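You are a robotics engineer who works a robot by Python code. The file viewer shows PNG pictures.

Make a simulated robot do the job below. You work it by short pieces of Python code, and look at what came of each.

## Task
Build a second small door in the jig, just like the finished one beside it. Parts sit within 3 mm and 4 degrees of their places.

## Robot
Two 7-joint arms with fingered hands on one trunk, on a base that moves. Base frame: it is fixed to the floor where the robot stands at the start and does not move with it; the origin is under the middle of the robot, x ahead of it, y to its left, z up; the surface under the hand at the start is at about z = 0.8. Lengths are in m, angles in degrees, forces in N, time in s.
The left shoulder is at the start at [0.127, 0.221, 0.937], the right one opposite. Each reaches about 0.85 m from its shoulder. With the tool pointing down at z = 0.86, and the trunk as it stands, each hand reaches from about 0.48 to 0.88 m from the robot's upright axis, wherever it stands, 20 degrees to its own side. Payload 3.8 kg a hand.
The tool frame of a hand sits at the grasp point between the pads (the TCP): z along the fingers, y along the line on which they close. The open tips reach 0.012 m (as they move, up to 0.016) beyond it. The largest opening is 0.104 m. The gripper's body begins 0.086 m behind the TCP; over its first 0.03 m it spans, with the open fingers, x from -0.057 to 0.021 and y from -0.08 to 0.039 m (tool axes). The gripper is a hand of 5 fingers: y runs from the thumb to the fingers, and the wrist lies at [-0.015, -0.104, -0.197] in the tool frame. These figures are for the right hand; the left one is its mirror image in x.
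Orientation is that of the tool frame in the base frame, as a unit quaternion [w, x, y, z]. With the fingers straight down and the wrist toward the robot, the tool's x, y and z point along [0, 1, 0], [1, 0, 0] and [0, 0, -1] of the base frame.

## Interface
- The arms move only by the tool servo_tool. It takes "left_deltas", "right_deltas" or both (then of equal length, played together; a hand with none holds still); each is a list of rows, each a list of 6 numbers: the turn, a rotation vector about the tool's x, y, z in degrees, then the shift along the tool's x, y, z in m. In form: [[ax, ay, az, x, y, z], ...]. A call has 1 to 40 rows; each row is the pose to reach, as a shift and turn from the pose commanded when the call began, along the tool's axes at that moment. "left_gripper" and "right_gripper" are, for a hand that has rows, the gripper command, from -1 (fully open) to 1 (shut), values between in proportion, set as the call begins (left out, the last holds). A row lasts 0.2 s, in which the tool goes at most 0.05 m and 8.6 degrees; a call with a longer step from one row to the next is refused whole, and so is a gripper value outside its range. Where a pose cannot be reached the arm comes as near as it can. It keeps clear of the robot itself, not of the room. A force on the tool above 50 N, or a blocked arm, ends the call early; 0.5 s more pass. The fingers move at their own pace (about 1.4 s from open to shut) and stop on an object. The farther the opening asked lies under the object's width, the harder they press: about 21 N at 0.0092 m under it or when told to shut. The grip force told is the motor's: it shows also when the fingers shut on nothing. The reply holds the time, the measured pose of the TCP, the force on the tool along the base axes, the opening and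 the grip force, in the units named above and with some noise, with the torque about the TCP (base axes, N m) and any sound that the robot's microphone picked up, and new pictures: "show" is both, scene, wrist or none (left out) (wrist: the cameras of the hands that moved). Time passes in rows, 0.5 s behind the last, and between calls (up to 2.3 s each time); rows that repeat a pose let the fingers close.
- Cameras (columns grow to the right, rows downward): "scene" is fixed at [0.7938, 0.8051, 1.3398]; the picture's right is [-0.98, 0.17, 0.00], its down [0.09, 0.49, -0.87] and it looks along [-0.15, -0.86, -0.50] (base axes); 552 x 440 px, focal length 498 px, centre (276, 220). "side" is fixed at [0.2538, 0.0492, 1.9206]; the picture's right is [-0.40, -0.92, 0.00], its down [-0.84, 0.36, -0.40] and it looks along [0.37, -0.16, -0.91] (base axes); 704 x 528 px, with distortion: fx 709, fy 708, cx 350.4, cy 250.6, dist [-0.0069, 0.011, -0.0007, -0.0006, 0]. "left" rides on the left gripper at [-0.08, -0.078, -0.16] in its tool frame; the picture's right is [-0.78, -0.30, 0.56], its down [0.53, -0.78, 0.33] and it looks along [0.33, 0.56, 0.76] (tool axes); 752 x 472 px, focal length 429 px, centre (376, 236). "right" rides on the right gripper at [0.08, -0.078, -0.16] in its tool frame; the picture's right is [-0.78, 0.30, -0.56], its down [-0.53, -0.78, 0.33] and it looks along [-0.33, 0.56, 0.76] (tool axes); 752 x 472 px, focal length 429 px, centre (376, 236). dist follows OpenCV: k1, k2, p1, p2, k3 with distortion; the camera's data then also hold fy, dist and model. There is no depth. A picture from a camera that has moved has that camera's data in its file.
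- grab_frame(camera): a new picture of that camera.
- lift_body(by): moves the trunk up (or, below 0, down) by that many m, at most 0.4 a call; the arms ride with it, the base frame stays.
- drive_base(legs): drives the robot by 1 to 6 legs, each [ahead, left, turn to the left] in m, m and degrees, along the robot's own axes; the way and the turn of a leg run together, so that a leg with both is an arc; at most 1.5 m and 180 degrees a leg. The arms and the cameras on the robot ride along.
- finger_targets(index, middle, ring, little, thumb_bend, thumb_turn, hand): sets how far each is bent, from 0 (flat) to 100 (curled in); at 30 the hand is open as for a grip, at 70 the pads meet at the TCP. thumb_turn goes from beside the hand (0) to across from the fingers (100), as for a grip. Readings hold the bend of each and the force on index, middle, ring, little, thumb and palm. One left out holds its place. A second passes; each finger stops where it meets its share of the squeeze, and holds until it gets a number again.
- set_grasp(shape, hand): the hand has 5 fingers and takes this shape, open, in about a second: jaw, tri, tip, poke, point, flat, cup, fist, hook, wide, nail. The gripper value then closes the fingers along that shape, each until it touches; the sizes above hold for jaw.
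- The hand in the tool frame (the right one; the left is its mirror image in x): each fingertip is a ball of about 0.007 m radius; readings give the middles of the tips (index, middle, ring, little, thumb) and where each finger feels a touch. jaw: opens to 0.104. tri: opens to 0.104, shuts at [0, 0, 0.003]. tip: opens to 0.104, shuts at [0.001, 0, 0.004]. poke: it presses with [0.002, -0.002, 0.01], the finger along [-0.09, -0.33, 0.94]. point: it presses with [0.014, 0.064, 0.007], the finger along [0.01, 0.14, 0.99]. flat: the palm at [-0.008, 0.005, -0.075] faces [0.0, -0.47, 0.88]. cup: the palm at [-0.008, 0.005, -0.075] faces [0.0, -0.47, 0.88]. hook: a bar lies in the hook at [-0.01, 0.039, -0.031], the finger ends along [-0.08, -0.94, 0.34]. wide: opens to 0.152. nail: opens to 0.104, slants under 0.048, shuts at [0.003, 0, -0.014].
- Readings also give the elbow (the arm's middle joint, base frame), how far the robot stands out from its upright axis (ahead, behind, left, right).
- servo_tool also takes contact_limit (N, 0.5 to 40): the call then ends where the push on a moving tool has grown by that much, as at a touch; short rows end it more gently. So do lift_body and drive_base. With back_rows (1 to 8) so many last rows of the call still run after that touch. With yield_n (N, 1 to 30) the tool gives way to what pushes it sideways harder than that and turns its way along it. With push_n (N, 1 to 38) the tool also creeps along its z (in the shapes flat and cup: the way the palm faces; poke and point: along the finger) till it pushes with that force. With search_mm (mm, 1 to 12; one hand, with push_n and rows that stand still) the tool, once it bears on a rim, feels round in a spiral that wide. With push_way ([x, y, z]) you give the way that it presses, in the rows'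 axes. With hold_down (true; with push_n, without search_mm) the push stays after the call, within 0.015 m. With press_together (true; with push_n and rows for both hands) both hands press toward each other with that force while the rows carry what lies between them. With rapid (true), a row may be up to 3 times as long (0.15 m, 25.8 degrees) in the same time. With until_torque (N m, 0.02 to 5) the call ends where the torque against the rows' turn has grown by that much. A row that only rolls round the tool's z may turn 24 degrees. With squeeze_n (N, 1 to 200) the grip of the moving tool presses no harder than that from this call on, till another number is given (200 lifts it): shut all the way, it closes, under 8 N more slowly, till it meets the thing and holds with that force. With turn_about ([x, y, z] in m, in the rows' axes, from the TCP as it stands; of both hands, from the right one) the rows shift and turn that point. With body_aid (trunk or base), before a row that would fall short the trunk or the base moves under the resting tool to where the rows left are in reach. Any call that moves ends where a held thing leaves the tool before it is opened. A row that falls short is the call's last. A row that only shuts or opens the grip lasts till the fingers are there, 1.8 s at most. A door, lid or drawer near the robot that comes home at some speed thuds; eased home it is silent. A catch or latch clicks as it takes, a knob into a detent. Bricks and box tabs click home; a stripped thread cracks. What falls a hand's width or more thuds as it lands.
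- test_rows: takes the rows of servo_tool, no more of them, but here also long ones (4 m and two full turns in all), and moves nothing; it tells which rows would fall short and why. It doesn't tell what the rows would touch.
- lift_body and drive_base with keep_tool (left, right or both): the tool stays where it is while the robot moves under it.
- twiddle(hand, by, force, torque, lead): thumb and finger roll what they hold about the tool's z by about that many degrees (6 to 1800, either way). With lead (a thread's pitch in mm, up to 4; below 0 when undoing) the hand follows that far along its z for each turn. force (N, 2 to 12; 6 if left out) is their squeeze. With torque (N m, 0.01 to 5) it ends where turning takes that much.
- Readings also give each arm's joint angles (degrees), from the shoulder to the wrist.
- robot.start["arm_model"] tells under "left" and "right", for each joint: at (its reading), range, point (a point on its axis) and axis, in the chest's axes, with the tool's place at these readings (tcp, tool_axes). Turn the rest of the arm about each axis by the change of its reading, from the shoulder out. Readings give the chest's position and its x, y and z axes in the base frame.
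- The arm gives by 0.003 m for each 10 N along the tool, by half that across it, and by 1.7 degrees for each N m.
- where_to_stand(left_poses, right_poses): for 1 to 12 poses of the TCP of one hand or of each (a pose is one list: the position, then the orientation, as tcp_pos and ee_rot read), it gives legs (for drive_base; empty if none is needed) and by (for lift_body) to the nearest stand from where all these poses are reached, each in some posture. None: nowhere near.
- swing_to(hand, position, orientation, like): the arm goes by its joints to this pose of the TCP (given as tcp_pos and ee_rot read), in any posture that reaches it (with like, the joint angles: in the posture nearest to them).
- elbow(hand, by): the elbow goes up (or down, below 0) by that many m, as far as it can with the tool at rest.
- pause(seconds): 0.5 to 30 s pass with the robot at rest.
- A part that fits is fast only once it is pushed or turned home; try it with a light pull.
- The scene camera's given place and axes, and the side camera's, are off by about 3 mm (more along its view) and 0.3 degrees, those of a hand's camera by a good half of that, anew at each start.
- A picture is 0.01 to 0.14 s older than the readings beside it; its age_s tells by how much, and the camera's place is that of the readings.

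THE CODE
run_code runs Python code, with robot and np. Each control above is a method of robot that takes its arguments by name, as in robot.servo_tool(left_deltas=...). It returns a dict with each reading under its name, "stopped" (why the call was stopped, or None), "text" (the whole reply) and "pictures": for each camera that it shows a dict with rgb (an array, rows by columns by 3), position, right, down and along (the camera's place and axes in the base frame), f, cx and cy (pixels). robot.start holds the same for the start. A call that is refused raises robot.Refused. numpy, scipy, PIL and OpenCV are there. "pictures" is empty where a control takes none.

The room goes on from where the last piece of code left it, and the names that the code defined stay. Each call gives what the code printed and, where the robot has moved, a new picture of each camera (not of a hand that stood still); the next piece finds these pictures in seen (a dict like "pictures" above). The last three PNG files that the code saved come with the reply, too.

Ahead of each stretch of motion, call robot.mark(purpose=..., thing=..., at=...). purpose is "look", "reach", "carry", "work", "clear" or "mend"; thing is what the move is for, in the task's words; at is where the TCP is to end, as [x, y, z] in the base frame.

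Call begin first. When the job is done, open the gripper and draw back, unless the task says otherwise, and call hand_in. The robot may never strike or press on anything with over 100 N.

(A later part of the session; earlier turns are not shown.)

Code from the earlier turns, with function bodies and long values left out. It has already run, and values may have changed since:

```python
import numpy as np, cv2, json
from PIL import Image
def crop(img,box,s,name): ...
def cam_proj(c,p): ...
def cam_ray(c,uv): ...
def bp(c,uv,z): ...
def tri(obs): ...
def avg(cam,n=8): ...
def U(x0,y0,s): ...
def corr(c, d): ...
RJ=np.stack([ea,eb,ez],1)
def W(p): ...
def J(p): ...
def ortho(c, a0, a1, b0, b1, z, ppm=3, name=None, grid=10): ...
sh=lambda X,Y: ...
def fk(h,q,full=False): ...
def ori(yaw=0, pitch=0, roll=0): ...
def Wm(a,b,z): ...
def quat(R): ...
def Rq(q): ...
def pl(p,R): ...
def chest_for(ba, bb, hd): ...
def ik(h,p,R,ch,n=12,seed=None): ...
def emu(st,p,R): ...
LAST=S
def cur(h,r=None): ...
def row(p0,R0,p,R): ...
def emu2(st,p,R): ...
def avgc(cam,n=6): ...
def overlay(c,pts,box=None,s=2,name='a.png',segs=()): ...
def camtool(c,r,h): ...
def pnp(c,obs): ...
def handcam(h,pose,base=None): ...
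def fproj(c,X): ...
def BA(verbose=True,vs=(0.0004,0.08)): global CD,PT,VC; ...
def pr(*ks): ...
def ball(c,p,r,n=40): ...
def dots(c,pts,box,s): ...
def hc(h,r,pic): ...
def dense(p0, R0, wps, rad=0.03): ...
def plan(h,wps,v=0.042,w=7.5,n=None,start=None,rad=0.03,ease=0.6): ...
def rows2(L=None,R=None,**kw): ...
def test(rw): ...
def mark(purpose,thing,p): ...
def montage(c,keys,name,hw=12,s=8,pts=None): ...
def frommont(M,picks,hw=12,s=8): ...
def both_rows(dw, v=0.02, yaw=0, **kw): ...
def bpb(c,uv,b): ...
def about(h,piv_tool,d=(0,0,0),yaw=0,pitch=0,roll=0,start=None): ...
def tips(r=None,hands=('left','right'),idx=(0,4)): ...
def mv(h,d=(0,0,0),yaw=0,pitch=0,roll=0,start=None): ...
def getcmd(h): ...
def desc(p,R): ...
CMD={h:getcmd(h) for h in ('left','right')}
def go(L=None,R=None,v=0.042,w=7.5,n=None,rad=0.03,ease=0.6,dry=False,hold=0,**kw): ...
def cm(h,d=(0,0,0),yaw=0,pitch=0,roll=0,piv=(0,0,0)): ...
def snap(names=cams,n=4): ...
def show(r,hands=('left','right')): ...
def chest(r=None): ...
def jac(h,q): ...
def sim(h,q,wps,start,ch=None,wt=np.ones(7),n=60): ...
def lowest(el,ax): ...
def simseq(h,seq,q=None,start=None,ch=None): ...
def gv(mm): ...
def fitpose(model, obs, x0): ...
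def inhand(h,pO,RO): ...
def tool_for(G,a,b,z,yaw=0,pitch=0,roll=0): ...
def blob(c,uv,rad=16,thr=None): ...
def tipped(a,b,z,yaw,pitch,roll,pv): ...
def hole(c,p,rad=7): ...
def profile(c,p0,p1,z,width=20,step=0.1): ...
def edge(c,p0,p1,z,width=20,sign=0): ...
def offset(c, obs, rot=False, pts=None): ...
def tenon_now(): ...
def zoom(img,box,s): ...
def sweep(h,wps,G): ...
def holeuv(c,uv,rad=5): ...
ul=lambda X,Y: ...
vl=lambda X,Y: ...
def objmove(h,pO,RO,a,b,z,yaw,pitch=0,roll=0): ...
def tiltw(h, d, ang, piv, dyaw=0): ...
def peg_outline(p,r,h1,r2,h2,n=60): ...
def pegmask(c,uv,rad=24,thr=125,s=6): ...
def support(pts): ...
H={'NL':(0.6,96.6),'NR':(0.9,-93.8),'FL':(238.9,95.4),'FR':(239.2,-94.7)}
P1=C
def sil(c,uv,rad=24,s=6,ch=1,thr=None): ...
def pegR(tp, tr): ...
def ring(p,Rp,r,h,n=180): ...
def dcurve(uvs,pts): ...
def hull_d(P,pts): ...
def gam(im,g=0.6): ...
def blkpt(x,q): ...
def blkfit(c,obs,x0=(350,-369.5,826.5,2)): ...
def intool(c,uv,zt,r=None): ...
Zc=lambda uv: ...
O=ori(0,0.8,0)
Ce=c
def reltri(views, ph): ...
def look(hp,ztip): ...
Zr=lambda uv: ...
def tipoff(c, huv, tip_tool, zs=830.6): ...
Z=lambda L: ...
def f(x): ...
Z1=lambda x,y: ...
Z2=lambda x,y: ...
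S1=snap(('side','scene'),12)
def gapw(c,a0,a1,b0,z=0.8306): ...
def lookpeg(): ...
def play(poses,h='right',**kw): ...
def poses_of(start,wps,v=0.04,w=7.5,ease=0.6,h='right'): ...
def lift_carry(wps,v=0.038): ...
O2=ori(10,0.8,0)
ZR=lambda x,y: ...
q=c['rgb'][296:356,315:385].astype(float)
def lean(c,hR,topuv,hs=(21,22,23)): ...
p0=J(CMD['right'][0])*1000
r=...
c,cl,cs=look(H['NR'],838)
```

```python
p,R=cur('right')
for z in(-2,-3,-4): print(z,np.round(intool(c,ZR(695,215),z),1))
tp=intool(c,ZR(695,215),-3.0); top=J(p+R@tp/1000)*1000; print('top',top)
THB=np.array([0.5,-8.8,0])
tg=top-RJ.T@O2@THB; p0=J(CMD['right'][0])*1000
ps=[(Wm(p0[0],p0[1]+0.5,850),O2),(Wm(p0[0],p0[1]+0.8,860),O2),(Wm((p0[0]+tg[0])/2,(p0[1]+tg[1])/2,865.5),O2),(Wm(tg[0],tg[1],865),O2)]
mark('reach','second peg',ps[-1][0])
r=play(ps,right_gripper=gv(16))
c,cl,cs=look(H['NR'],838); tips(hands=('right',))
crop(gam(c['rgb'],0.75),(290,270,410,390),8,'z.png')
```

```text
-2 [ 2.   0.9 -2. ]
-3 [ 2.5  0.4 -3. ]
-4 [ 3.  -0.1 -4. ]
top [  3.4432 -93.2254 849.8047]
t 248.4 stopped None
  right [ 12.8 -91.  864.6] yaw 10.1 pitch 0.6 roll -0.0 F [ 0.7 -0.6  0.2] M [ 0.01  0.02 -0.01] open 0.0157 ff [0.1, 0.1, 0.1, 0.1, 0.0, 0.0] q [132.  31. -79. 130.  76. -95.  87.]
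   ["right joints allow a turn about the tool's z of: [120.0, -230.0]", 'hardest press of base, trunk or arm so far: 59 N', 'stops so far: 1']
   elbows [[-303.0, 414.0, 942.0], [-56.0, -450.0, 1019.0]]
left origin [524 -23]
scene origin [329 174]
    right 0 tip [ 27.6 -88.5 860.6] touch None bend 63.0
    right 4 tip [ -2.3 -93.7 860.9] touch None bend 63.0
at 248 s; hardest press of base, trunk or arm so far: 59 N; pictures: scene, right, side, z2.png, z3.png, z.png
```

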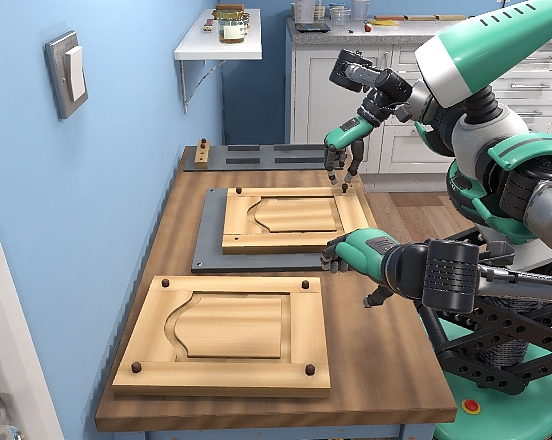

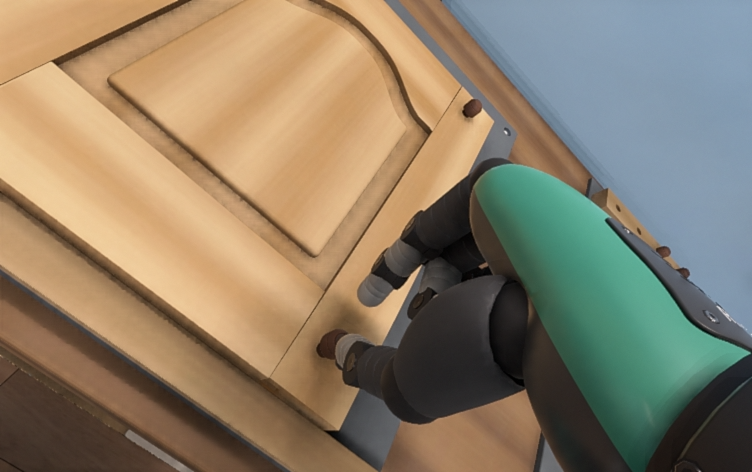

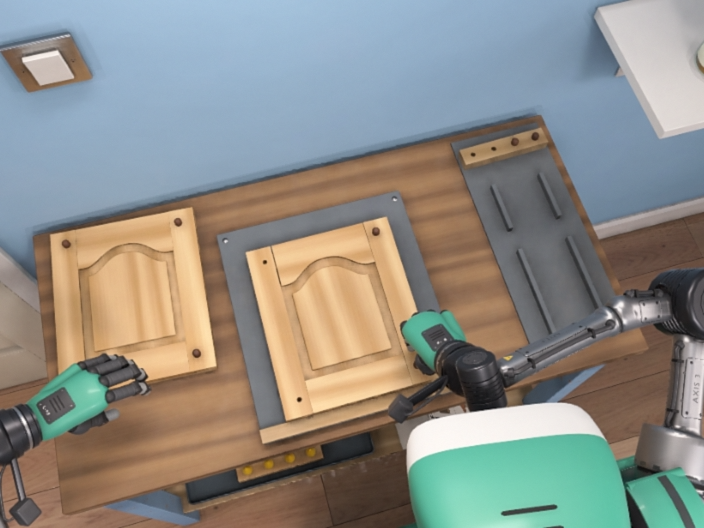

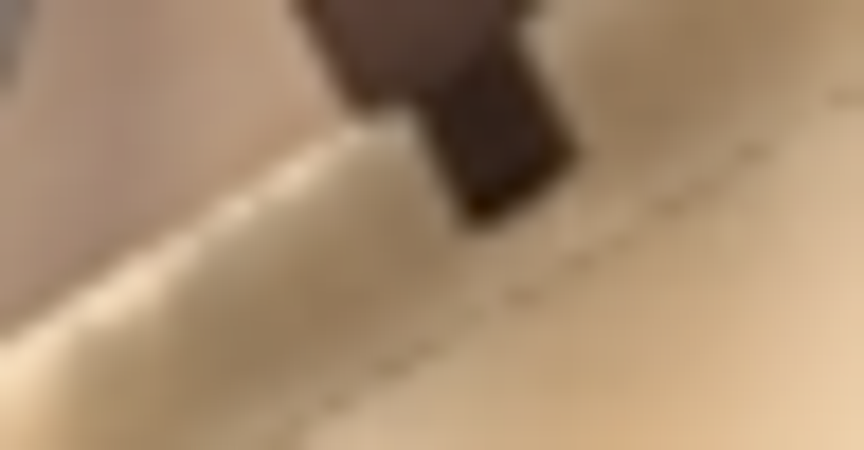

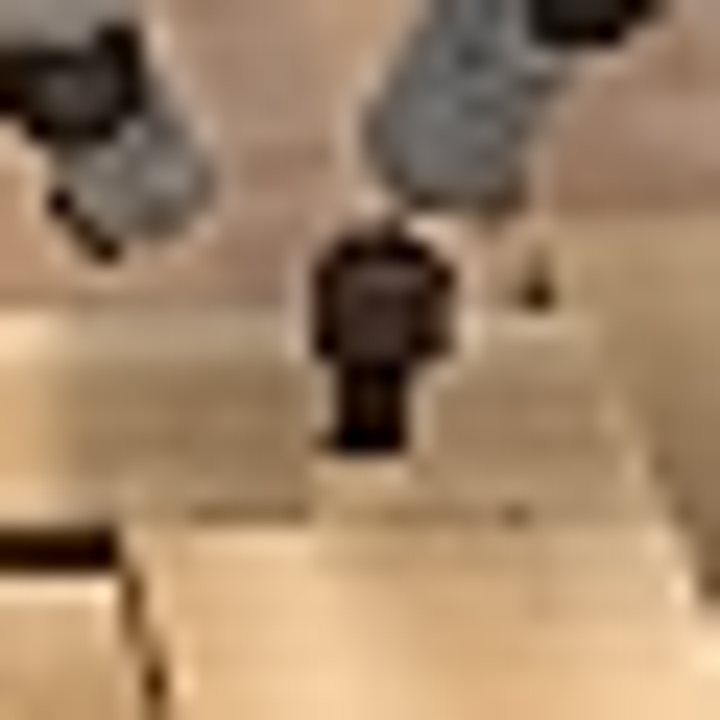

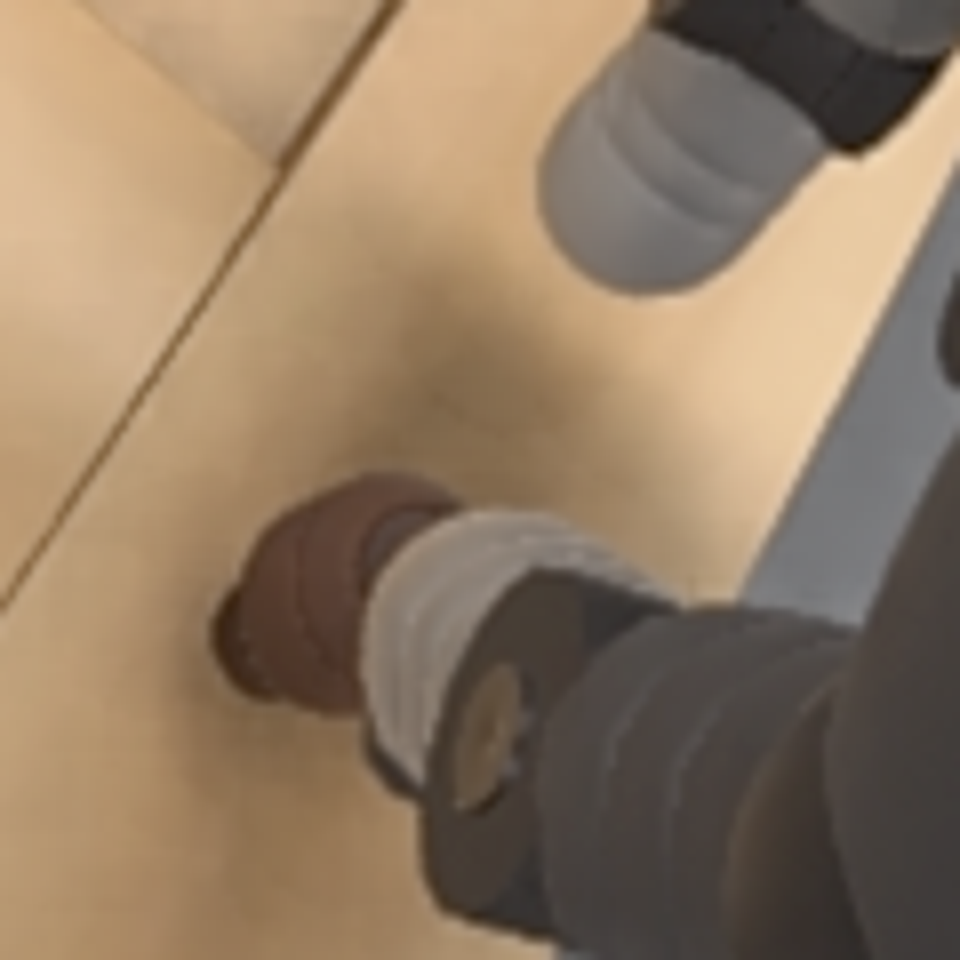

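```python
Z8=lambda x,y:(290+x/8,270+y/8)
for z in (13.8,14.8,15.8): print(z,np.round(intool(c,Z8(418,568),z),1))
print(LAST['right_fingertips'])
lean(c,Z8(272,637),Z8(418,568),(20,21,22))
```

```text
13.8 [  0.1 -10.1  13.8]
14.8 [-0.3 -9.7 14.8]
15.8 [-0.8 -9.3 15.8]
[[-0.0001, 0.015, 0.0042], [-0.008, -0.0046, -0.0496], [-0.0252, -0.0077, -0.0575], [-0.0366, -0.0081, -0.0647], [0.0, -0.0153, 0.0035]]
20 top less hole [ 0.29  1.47 20.  ]
21 top less hole [-0.18  1.85 21.  ]
22 top less hole [-0.66  2.24 22.  ]
at 248 s; hardest press of base, trunk or arm so far: 59 N; pictures: none, as the robot has not moved
```

```python
mark('work','second peg',Wm(11,-92.5,851))
r=robot.servo_tool(right_deltas=[[0,0,0,-0.0013,-0.0012,0]]*9,right_gripper=1,squeeze_n=12,push_n=18); show(r,['right']); print([l for l in r['text'].split('\n') if not l.startswith(('left','right','chest','trunk','robot','stands'))])
CMD['right']=getcmd('right'); print(desc(*CMD['right']))
c,cl,cs=look(H['NR'],838); tips(hands=('right',))
crop(gam(c['rgb'],0.75),(290,270,410,390),8,'z.png')
```

```text
t 250.8 stopped None
  right [ 11.9 -92.7 853.7] yaw 10.1 pitch 0.7 roll 0.2 F [-2.8  0.7 11.4] M [0.02 0.14 0.  ] open 0.0 ff [0.1, 0.0, 0.1, 0.0, 22.6, 0.0] q [130.  31. -80. 131.  74. -94.  88.]
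   ["right joints allow a turn about the tool's z of: [120.0, -240.0]", 'heard: snap', 'hardest press of base, trunk or arm so far: 59 N', 'stops so far: 1']
   elbows [[-305.0, 415.0, 940.0], [-57.0, -454.0, 1013.0]]
['t: 250.8', 'heard: snap', 'hardest press of base, trunk or arm so far: 59 N', 'stops so far: 1']
[ 11.9 -93.2 848. ] yaw 10.00 pitch 0.81 roll -0.00
left origin [524 -21]
scene origin [329 174]
    right 0 tip [ 13.5 -90.1 849.1] touch None bend 70.0
    right 4 tip [  5.4 -96.1 850.3] touch [  6.7 -92.8 845.2] bend 70.0
at 253 s; hardest press of base, trunk or arm so far: 59 N; pictures: scene, right, side, z2.png, z3.png, z.png
```

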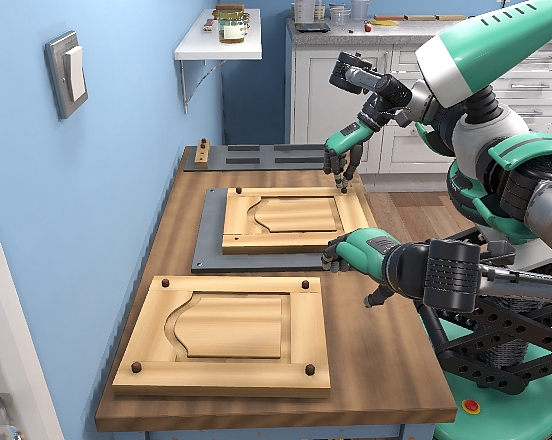

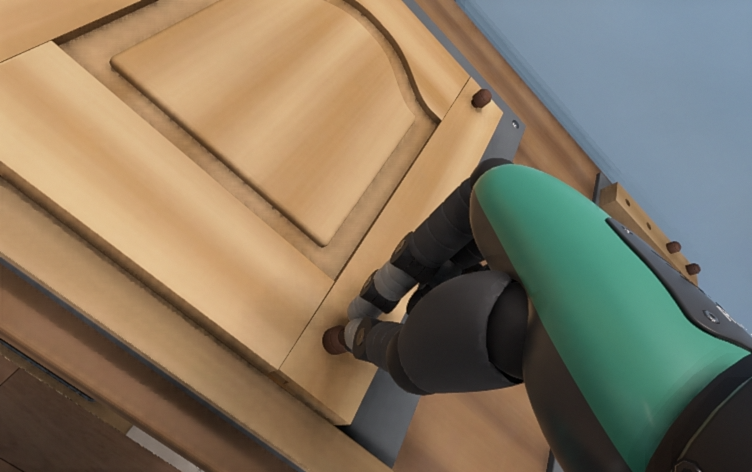

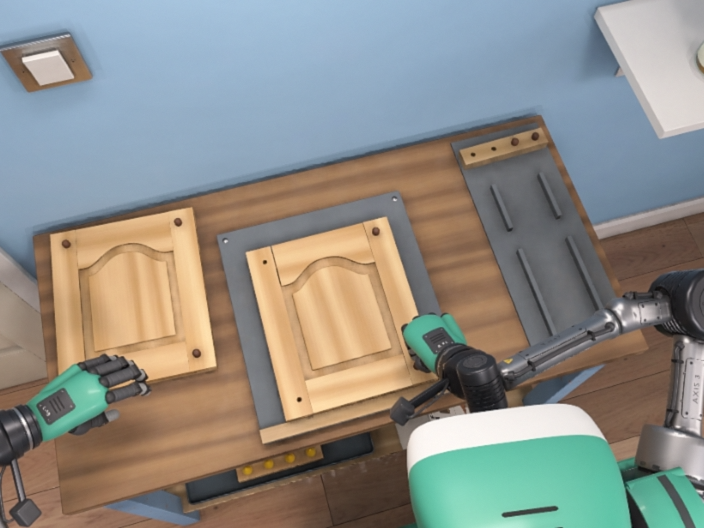

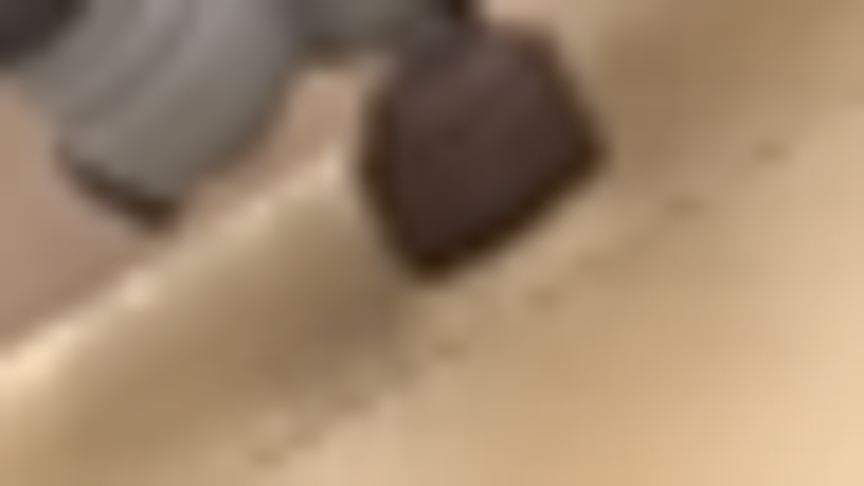

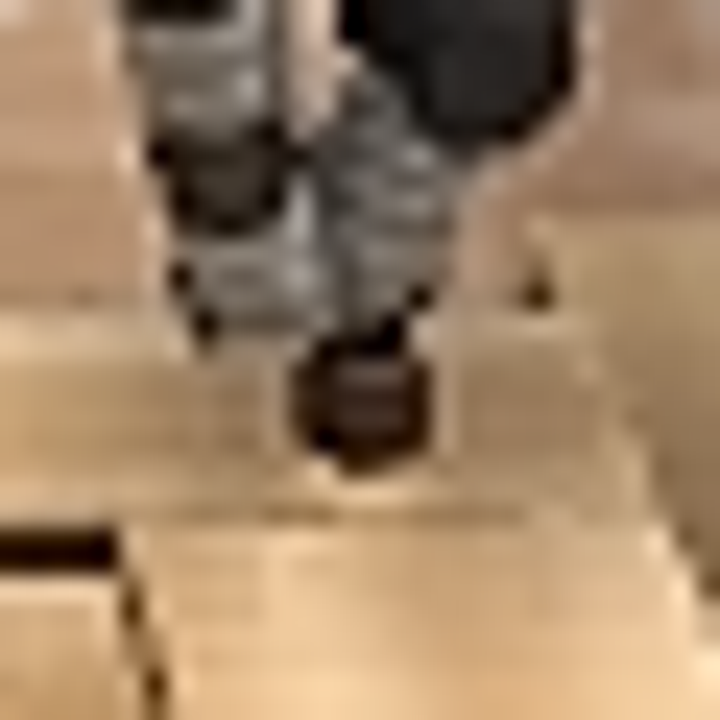

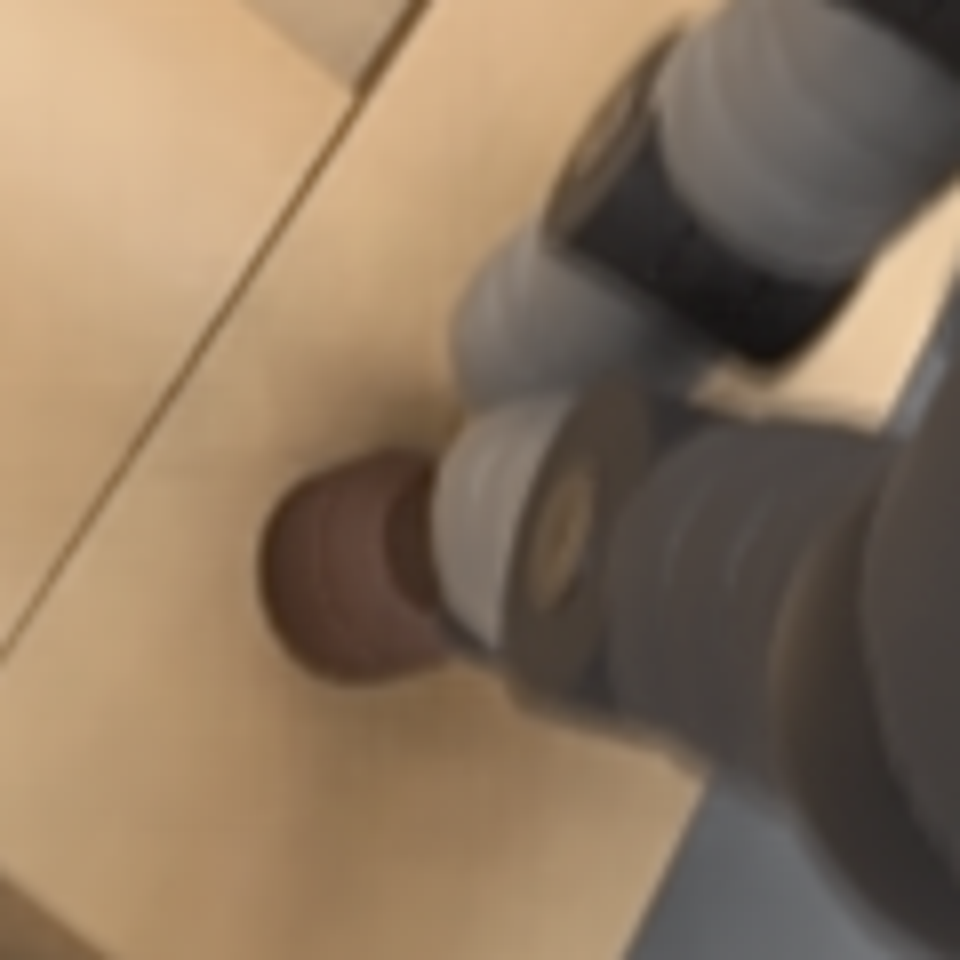

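```python
p0=J(CMD['right'][0])*1000
Rw=[(Wm(p0[0],p0[1],868),O2,0.01),(Wm(225,-95.6,870),O,0.02),(Wm(249.3,-95.8,861),O)]
mark('reach','first peg',Rw[-1][0])
r=go(R=Rw,v=0.04,right_gripper=gv(4))
c,cl,cs=look(H['FR'],838); tips(hands=('right',)); print(LAST['right_fingertips'])
crop(gam(c['rgb'],0.75),(290,270,410,390),8,'z.png')
```

```text
t 255.6 stopped None
  right [250.8 -97.1 860.1] yaw 0.3 pitch 0.9 roll -0.0 F [ 1.  -0.5 -0.1] M [-0.02  0.01  0.02] open 0.0035 ff [0.1, 0.0, 0.0, 0.0, 0.1, 0.1] q [126.  18. -86.  81.  66. -82.  63.]
   ["right joints allow a turn about the tool's z of: [70.0, -100.0]", 'hardest press of base, trunk or arm so far: 59 N', 'stops so far: 1']
   elbows [[-305.0, 415.0, 940.0], [-28.0, -388.0, 998.0]]
left origin [359  83]
scene origin [223 175]
    right 0 tip [259.8 -95.9 855.9] touch None bend 67.0
    right 4 tip [240.7 -97.7 856.6] touch None bend 68.0
[[0.0011, 0.0089, 0.0043], [-0.0087, -0.0041, -0.0467], [-0.0249, -0.007, -0.0563], [-0.0362, -0.008, -0.0625], [-0.0006, -0.0102, 0.0033]]
at 256 s; hardest press of base, trunk or arm so far: 59 N; pictures: scene, right, side, z2.png, z3.png, z.png
```

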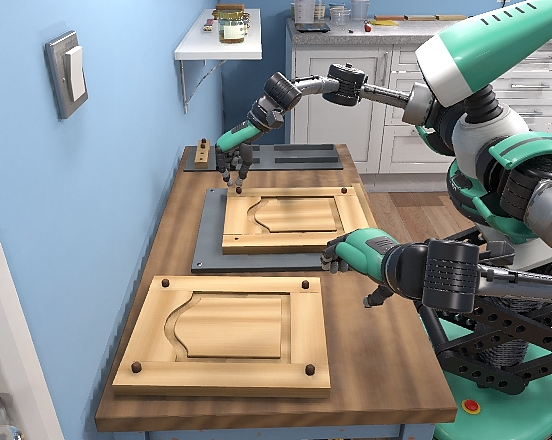

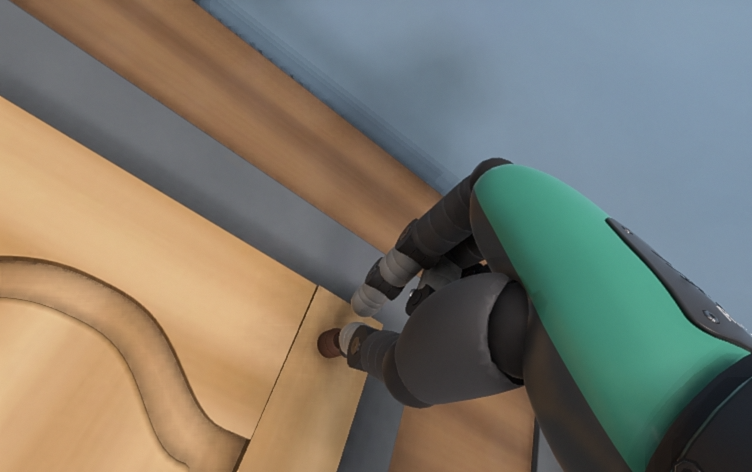

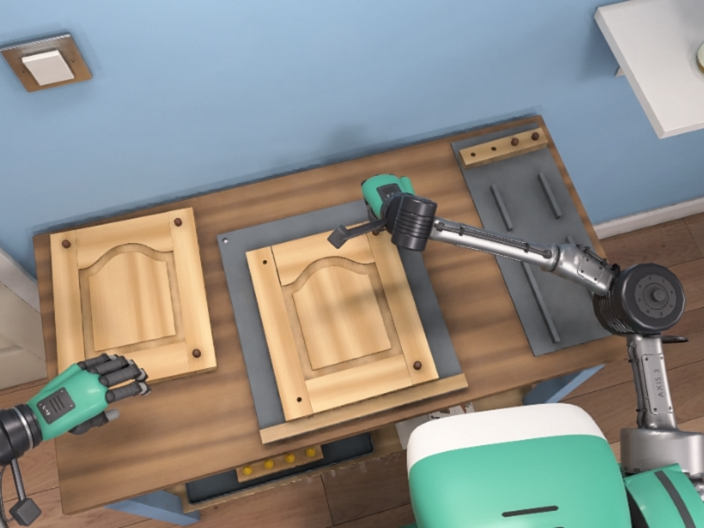

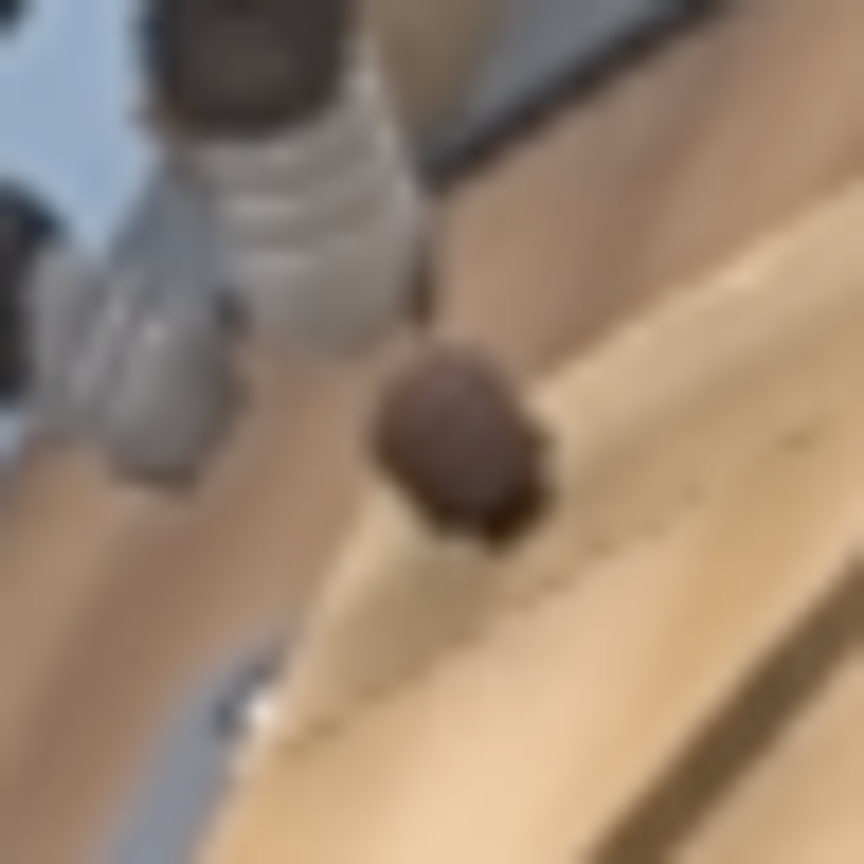

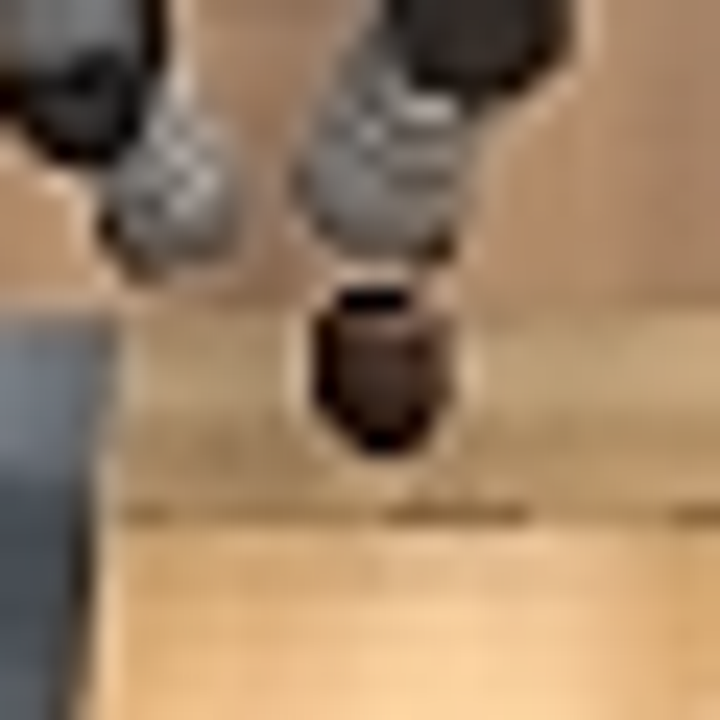

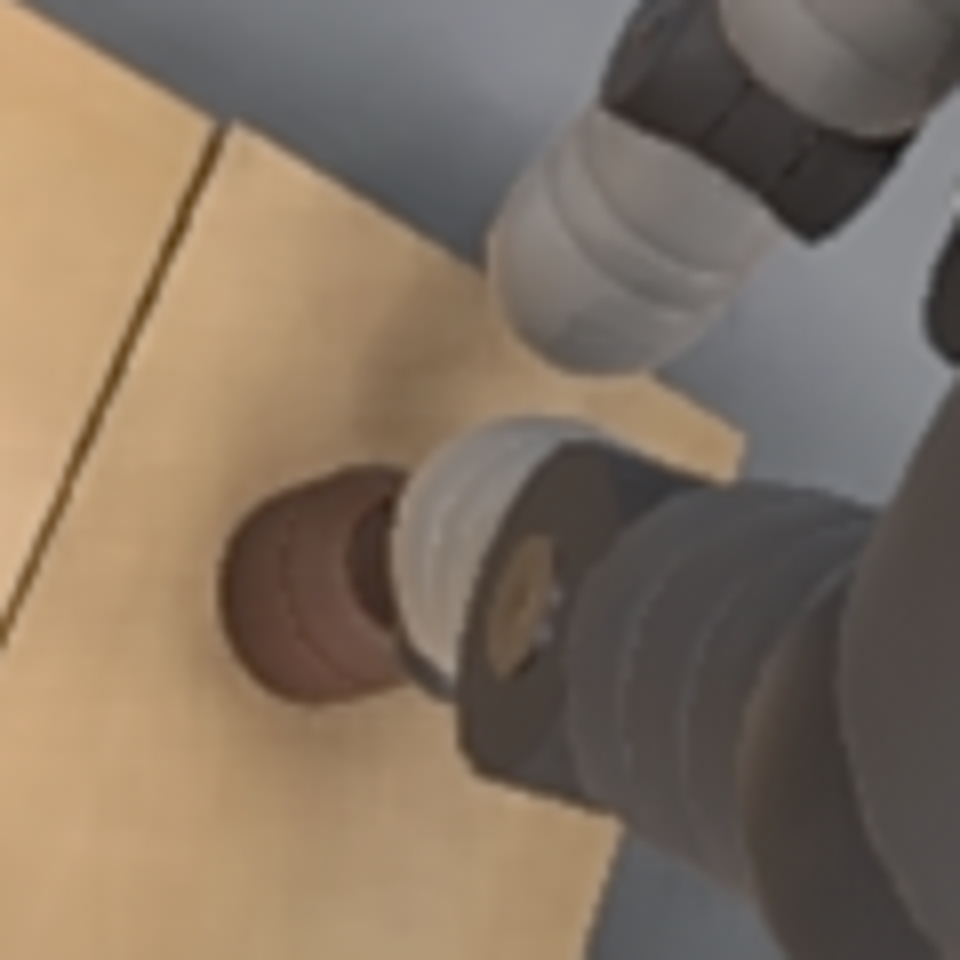

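```python
for z in (14.3,15.3,16.3): print(z,np.round(intool(c,Z8(403,560),z),1))
S2=snap(('side',),12)['side']
print('FL',gapw(S2,195,258,81.5),'NL',gapw(S2,-20,20,81),'NR',gapw(S2,-20,20,-79.6))
def edgeb(c,a0,a1,b0,z=0.8306):
    im=ortho(c,a0,a1,b0-8,b0+8,z,5,grid=0)[...,0].astype(float).mean(0); g=np.abs(np.gradient(im)); g=np.where(g>0.4*g.max(),g,0)
    return np.round(b0+8-((g*np.arange(80)).sum()/g.sum()+0.5)/5,2)
for nm,cc in (('before',P1['side']),('peg1',S1['side']),('now',S2)):
    print(nm,'left edge',[edgeb(cc,a,a+30,123) for a in(-20,100,225)],'right edge',[edgeb(cc,a,a+30,-121.5) for a in(-20,60,110,225)])
o=ortho(c,180,275,-130,-60,0.8306,10,grid=0); Image.fromarray(o).save('z.png')
```

```text
14.3 [ 1.  -9.9 14.3]
15.3 [ 0.5 -9.5 15.3]
16.3 [ 0.1 -9.1 16.3]
FL 1.04 NL 0.14 NR 0.17
before left edge [np.float64(123.69), np.float64(124.09), np.float64(124.5)] right edge [np.float64(-121.81), np.float64(-121.33), np.float64(-121.29), np.float64(-120.96)]
peg1 left edge [np.float64(123.71), np.float64(124.1), np.float64(124.5)] right edge [np.float64(-121.89), np.float64(-122.19), np.float64(-122.38), np.float64(-122.8)]
now left edge [np.float64(123.9), np.float64(124.2), np.float64(124.57)] right edge [np.float64(-121.29), np.float64(-121.78), np.float64(-122.09), np.float64(-117.49)]
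at 256 s; hardest press of base, trunk or arm so far: 59 N; pictures: z.png
```

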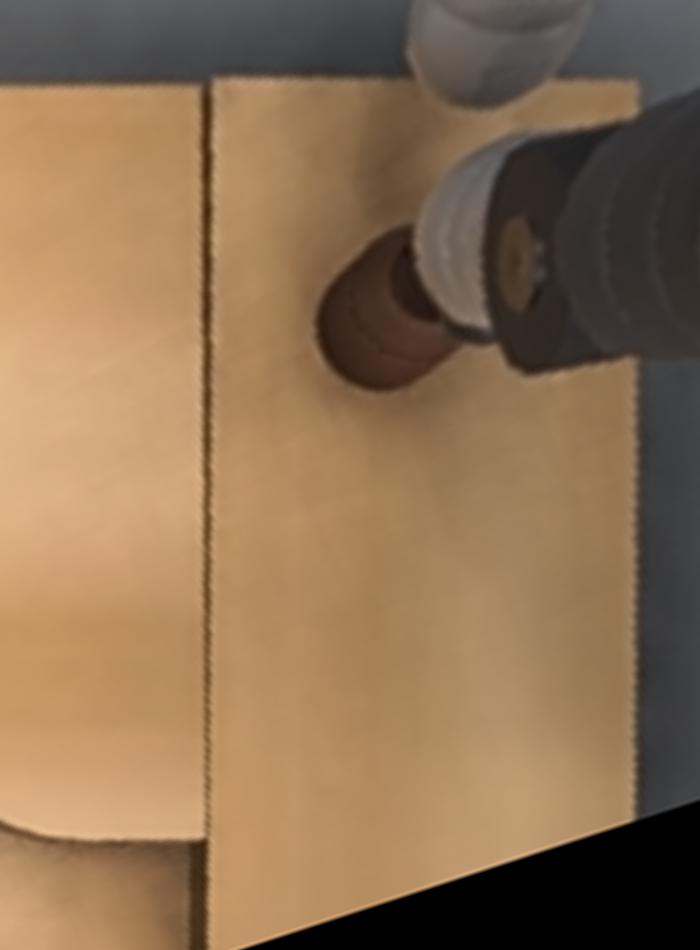

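```python
mark('work','first peg',Wm(249.5,-93.5,853))
rows=[[0,0,0,x/1000,0.0005,0.002] for x in (-0.5,-0.5,-0.5,0.8,2.0,3.0)]
r=robot.servo_tool(right_deltas=rows,push_n=5); show(r,['right']); CMD['right']=getcmd('right'); print(desc(*CMD['right']))
c=hc('right',LAST,avgc('right',8)); tips(hands=('right',))
S2=snap(('side',),12)['side']
print('FL',gapw(S2,195,258,81.5),'NL',gapw(S2,-20,20,81),'NR',gapw(S2,-20,20,-79.6))
print('left edge',[edgeb(S2,a,a+30,123) for a in(-20,100,225)],'right edge',[edgeb(S2,a,a+30,-121.5) for a in(-20,60,110)])
crop(gam(c['rgb'],0.75),(290,270,410,390),8,'z.png')
```

```text
t 257.4 stopped None
  right [251.  -93.8 858.9] yaw 0.3 pitch 0.9 roll -0.0 F [-0.1 -0.9  4. ] M [-0.06  0.04  0.01] open 0.002 ff [0.0, 0.0, 0.1, 0.0, 4.2, 0.0] q [126.  18. -86.  80.  66. -82.  63.]
   ["right joints allow a turn about the tool's z of: [70.0, -100.0]", 'hardest press of base, trunk or arm so far: 59 N', 'stops so far: 1']
   elbows [[-305.0, 415.0, 940.0], [-27.0, -386.0, 997.0]]
[250.2 -93.5 856.5] yaw -0.00 pitch 0.78 roll -0.00
    right 0 tip [259.9 -92.7 854.7] touch None bend 67.0
    right 4 tip [241.  -94.7 855.5] touch [237.7 -91.2 847. ] bend 69.0
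FL 1.01 NL 0.14 NR 0.17
left edge [np.float64(123.9), np.float64(124.2), np.float64(124.57)] right edge [np.float64(-121.27), np.float64(-121.78), np.float64(-122.0)]
at 257 s; hardest press of base, trunk or arm so far: 59 N; pictures: scene, side, z.png
```

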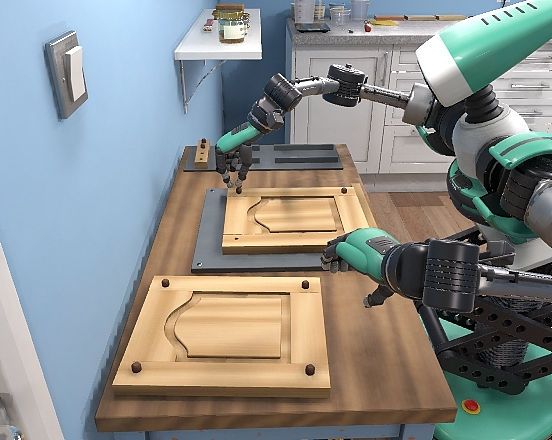

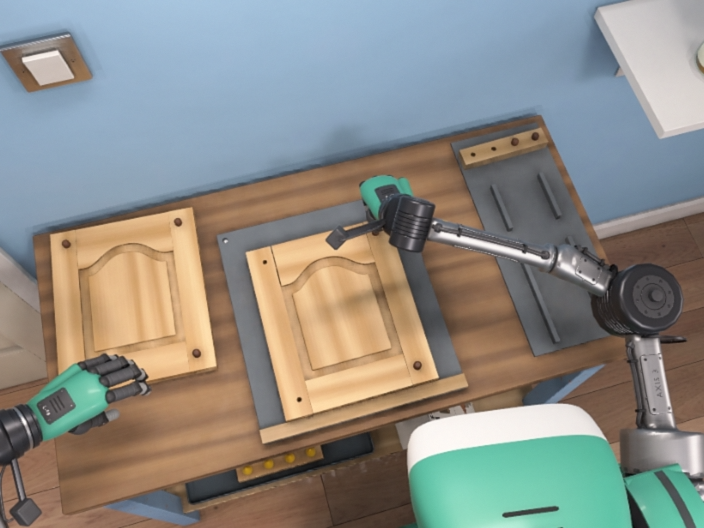

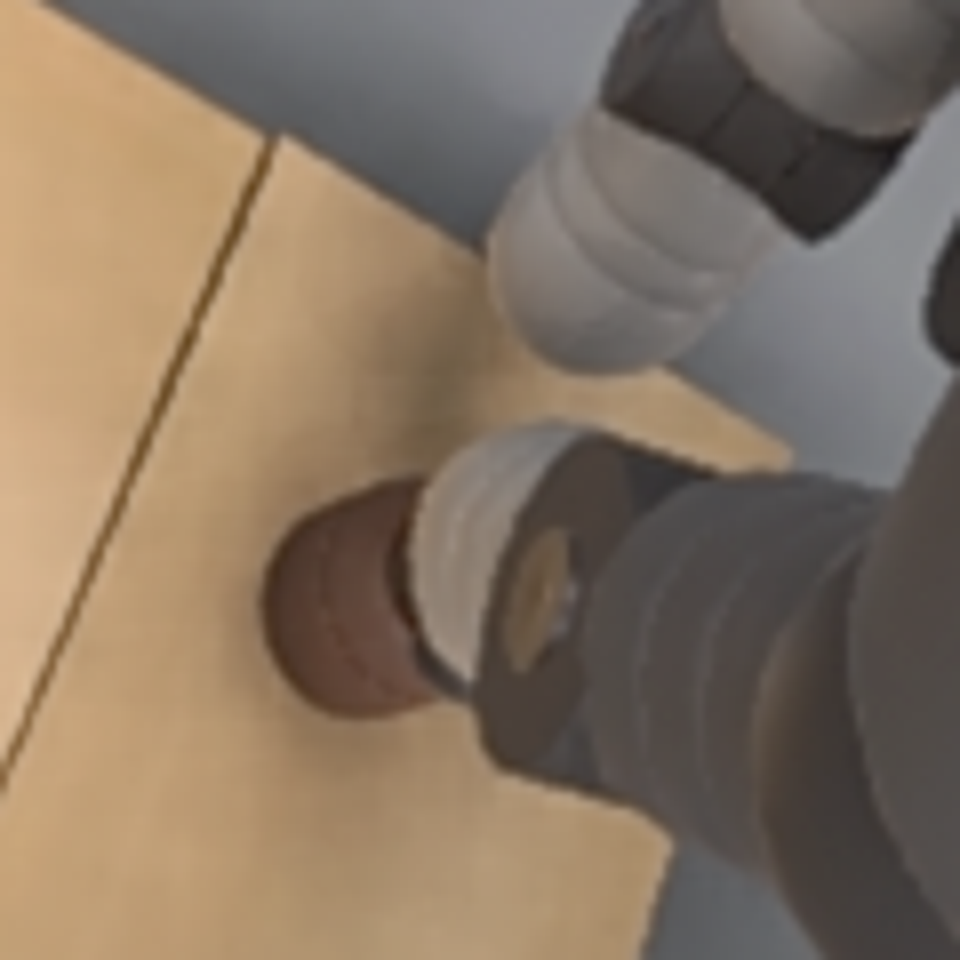

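```python
print(np.round(intool(c,Z8(443,572),11.9),1),LAST['right_fingertips'][4],LAST['right_touch'][4])
r=robot.servo_tool(right_deltas=[[0,0,0,-0.0007,0.0012,0]]*8,push_n=18); show(r,['right'])
CMD['right']=getcmd('right'); print(desc(*CMD['right']))
c,cl,cs=look(H['FR'],838); tips(hands=('right',))
crop(gam(c['rgb'],0.75),(290,270,410,390),8,'z.png')
S2=snap(('side',),12)['side']
print('FL',gapw(S2,195,258,81.5),'NL',gapw(S2,-20,20,81),'NR',gapw(S2,-20,20,-79.6))
print('left edge',[edgeb(S2,a,a+30,123) for a in(-20,100,225)],'right edge',[edgeb(S2,a,a+30,-121.5) for a in(-20,60,110)])
```

```text
[ -0.6 -10.3  11.9] [-0.0008, -0.01, 0.0032] [0.0027, -0.0134, 0.0117]
t 259.1 stopped None
  right [250.1 -94.2 853.3] yaw 0.4 pitch 1.0 roll 0.2 F [-1.4 -1.6 17.6] M [0.02 0.26 0.  ] open 0.0034 ff [0.0, 0.0, 0.0, 0.0, 17.2, 0.0] q [125.  18. -86.  80.  66. -81.  63.]
   ["right joints allow a turn about the tool's z of: [70.0, -100.0]", 'heard: snap', 'hardest press of base, trunk or arm so far: 59 N', 'stops so far: 1']
   elbows [[-305.0, 415.0, 940.0], [-25.0, -387.0, 990.0]]
[251.7 -94.1 843.8] yaw 0.00 pitch 0.79 roll -0.00
left origin [359  83]
scene origin [223 175]
    right 0 tip [259.1 -93.1 849.2] touch None bend 67.0
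    right 4 tip [240.6 -94.2 850.6] touch [237.4 -90.7 841. ] bend 69.0
FL 0.97 NL 0.15 NR 0.17
left edge [np.float64(123.9), np.float64(124.21), np.float64(124.57)] right edge [np.float64(-121.27), np.float64(-121.72), np.float64(-121.96)]
at 259 s; hardest press of base, trunk or arm so far: 59 N; pictures: scene, right, side, z2.png, z3.png, z.png
```

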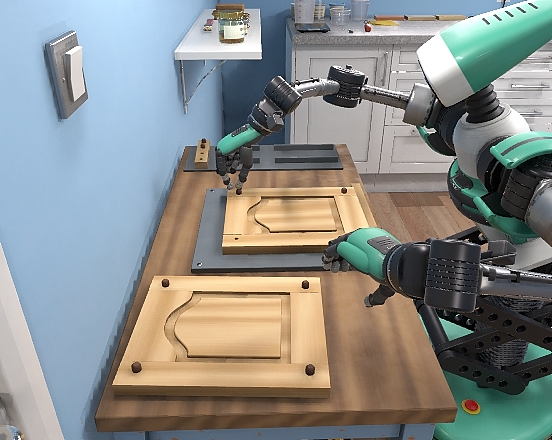

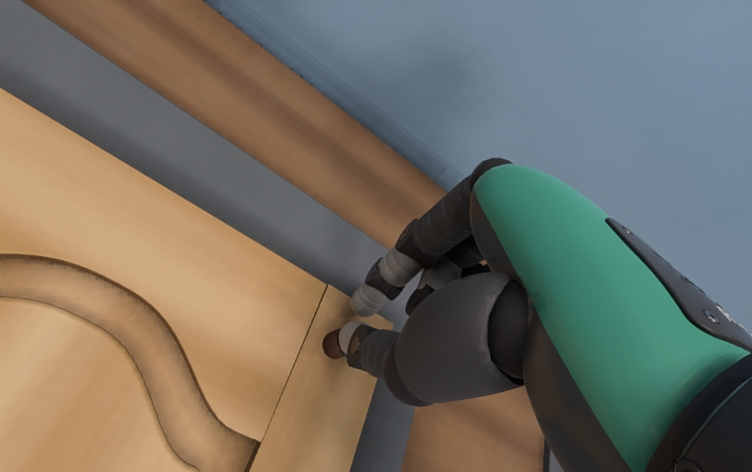

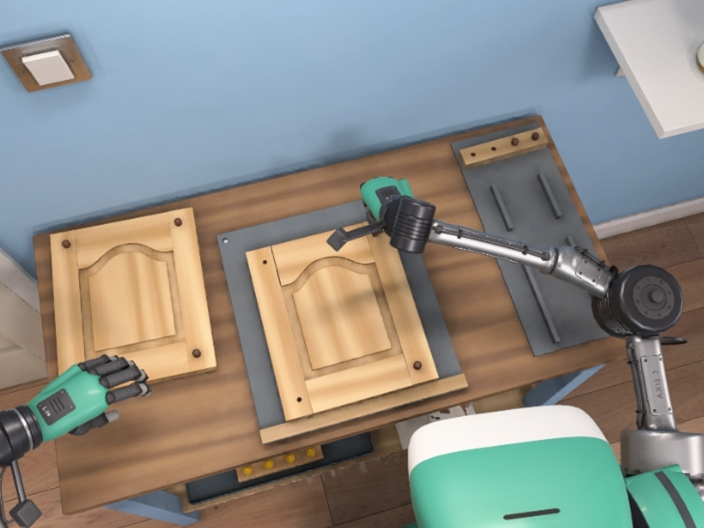

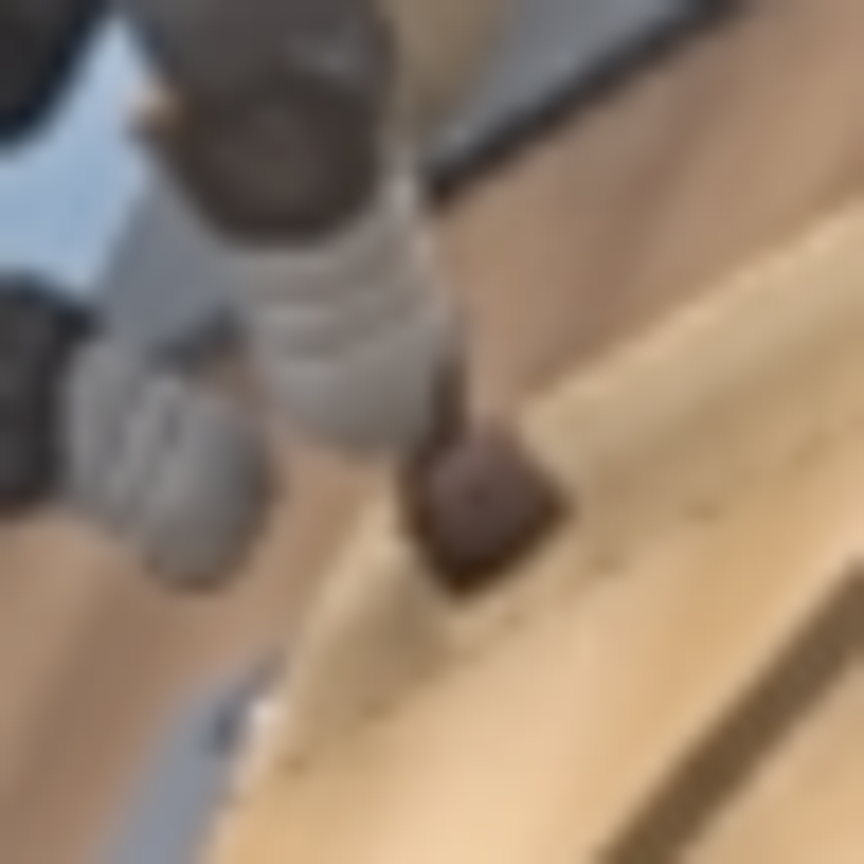

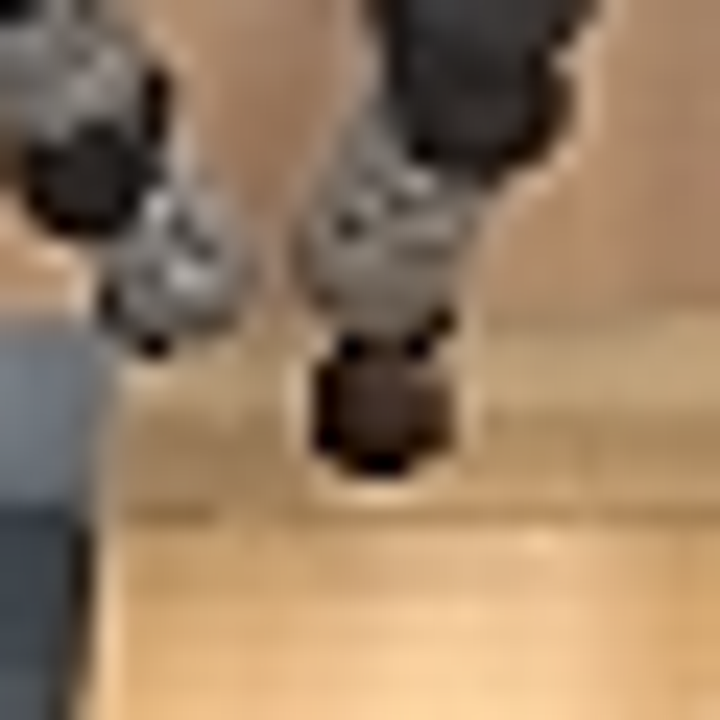

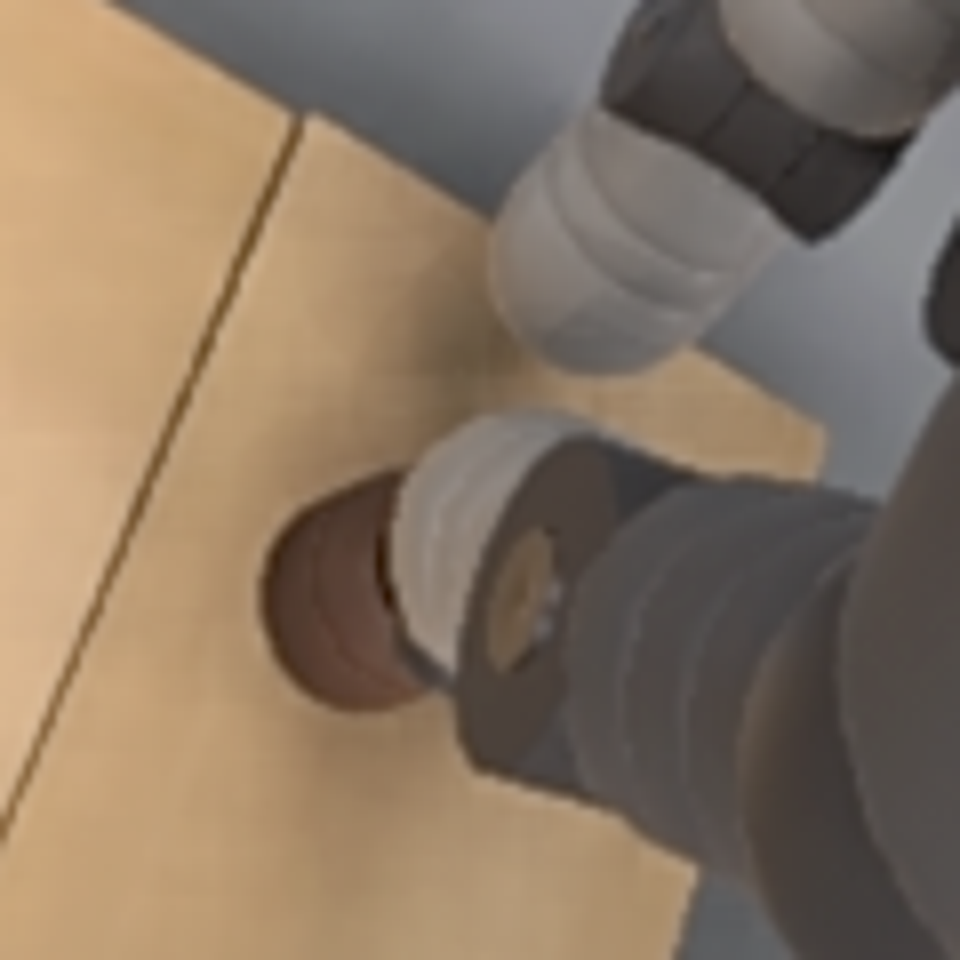

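```python
def gapprof(c,a0,a1,b0,z=0.8306,w=5):
    im=ortho(c,a0,a1,b0-w,b0+w,z,10,grid=0)[...,0].astype(float).mean(0); n=len(im); bg=np.interp(np.arange(n),[8,n-8],[im[3:13].mean(),im[-13:-3].mean()])
    d=(1-im/bg); i=np.argmax(d); return round(d[max(i-15,0):i+15].sum()/10,2),round(b0+w-(i+0.5)/10,1)
for nm,cc in (('closed',Ce),('now',c)):
    print(nm,[gapprof(cc,a,a+10,-80) for a in (192,205,220,235,250)])
o1=ortho(Ce,180,275,-130,-60,0.8306,10,grid=0); o2=ortho(c,180,275,-130,-60,0.8306,10,grid=0); Image.fromarray(np.hstack([o1,o2])).save('z.png')
```

```text
closed [(np.float64(0.25), np.float64(-79.2)), (np.float64(0.26), np.float64(-79.0)), (np.float64(0.3), np.float64(-79.0)), (np.float64(0.33), np.float64(-78.8)), (np.float64(0.28), np.float64(-78.8))]
now [(np.float64(0.17), np.float64(-80.2)), (np.float64(0.23), np.float64(-80.2)), (np.float64(0.3), np.float64(-80.2)), (np.float64(0.42), np.float64(-80.0)), (np.float64(0.4), np.float64(-80.0))]
at 259 s; hardest press of base, trunk or arm so far: 59 N; pictures: z.png
```

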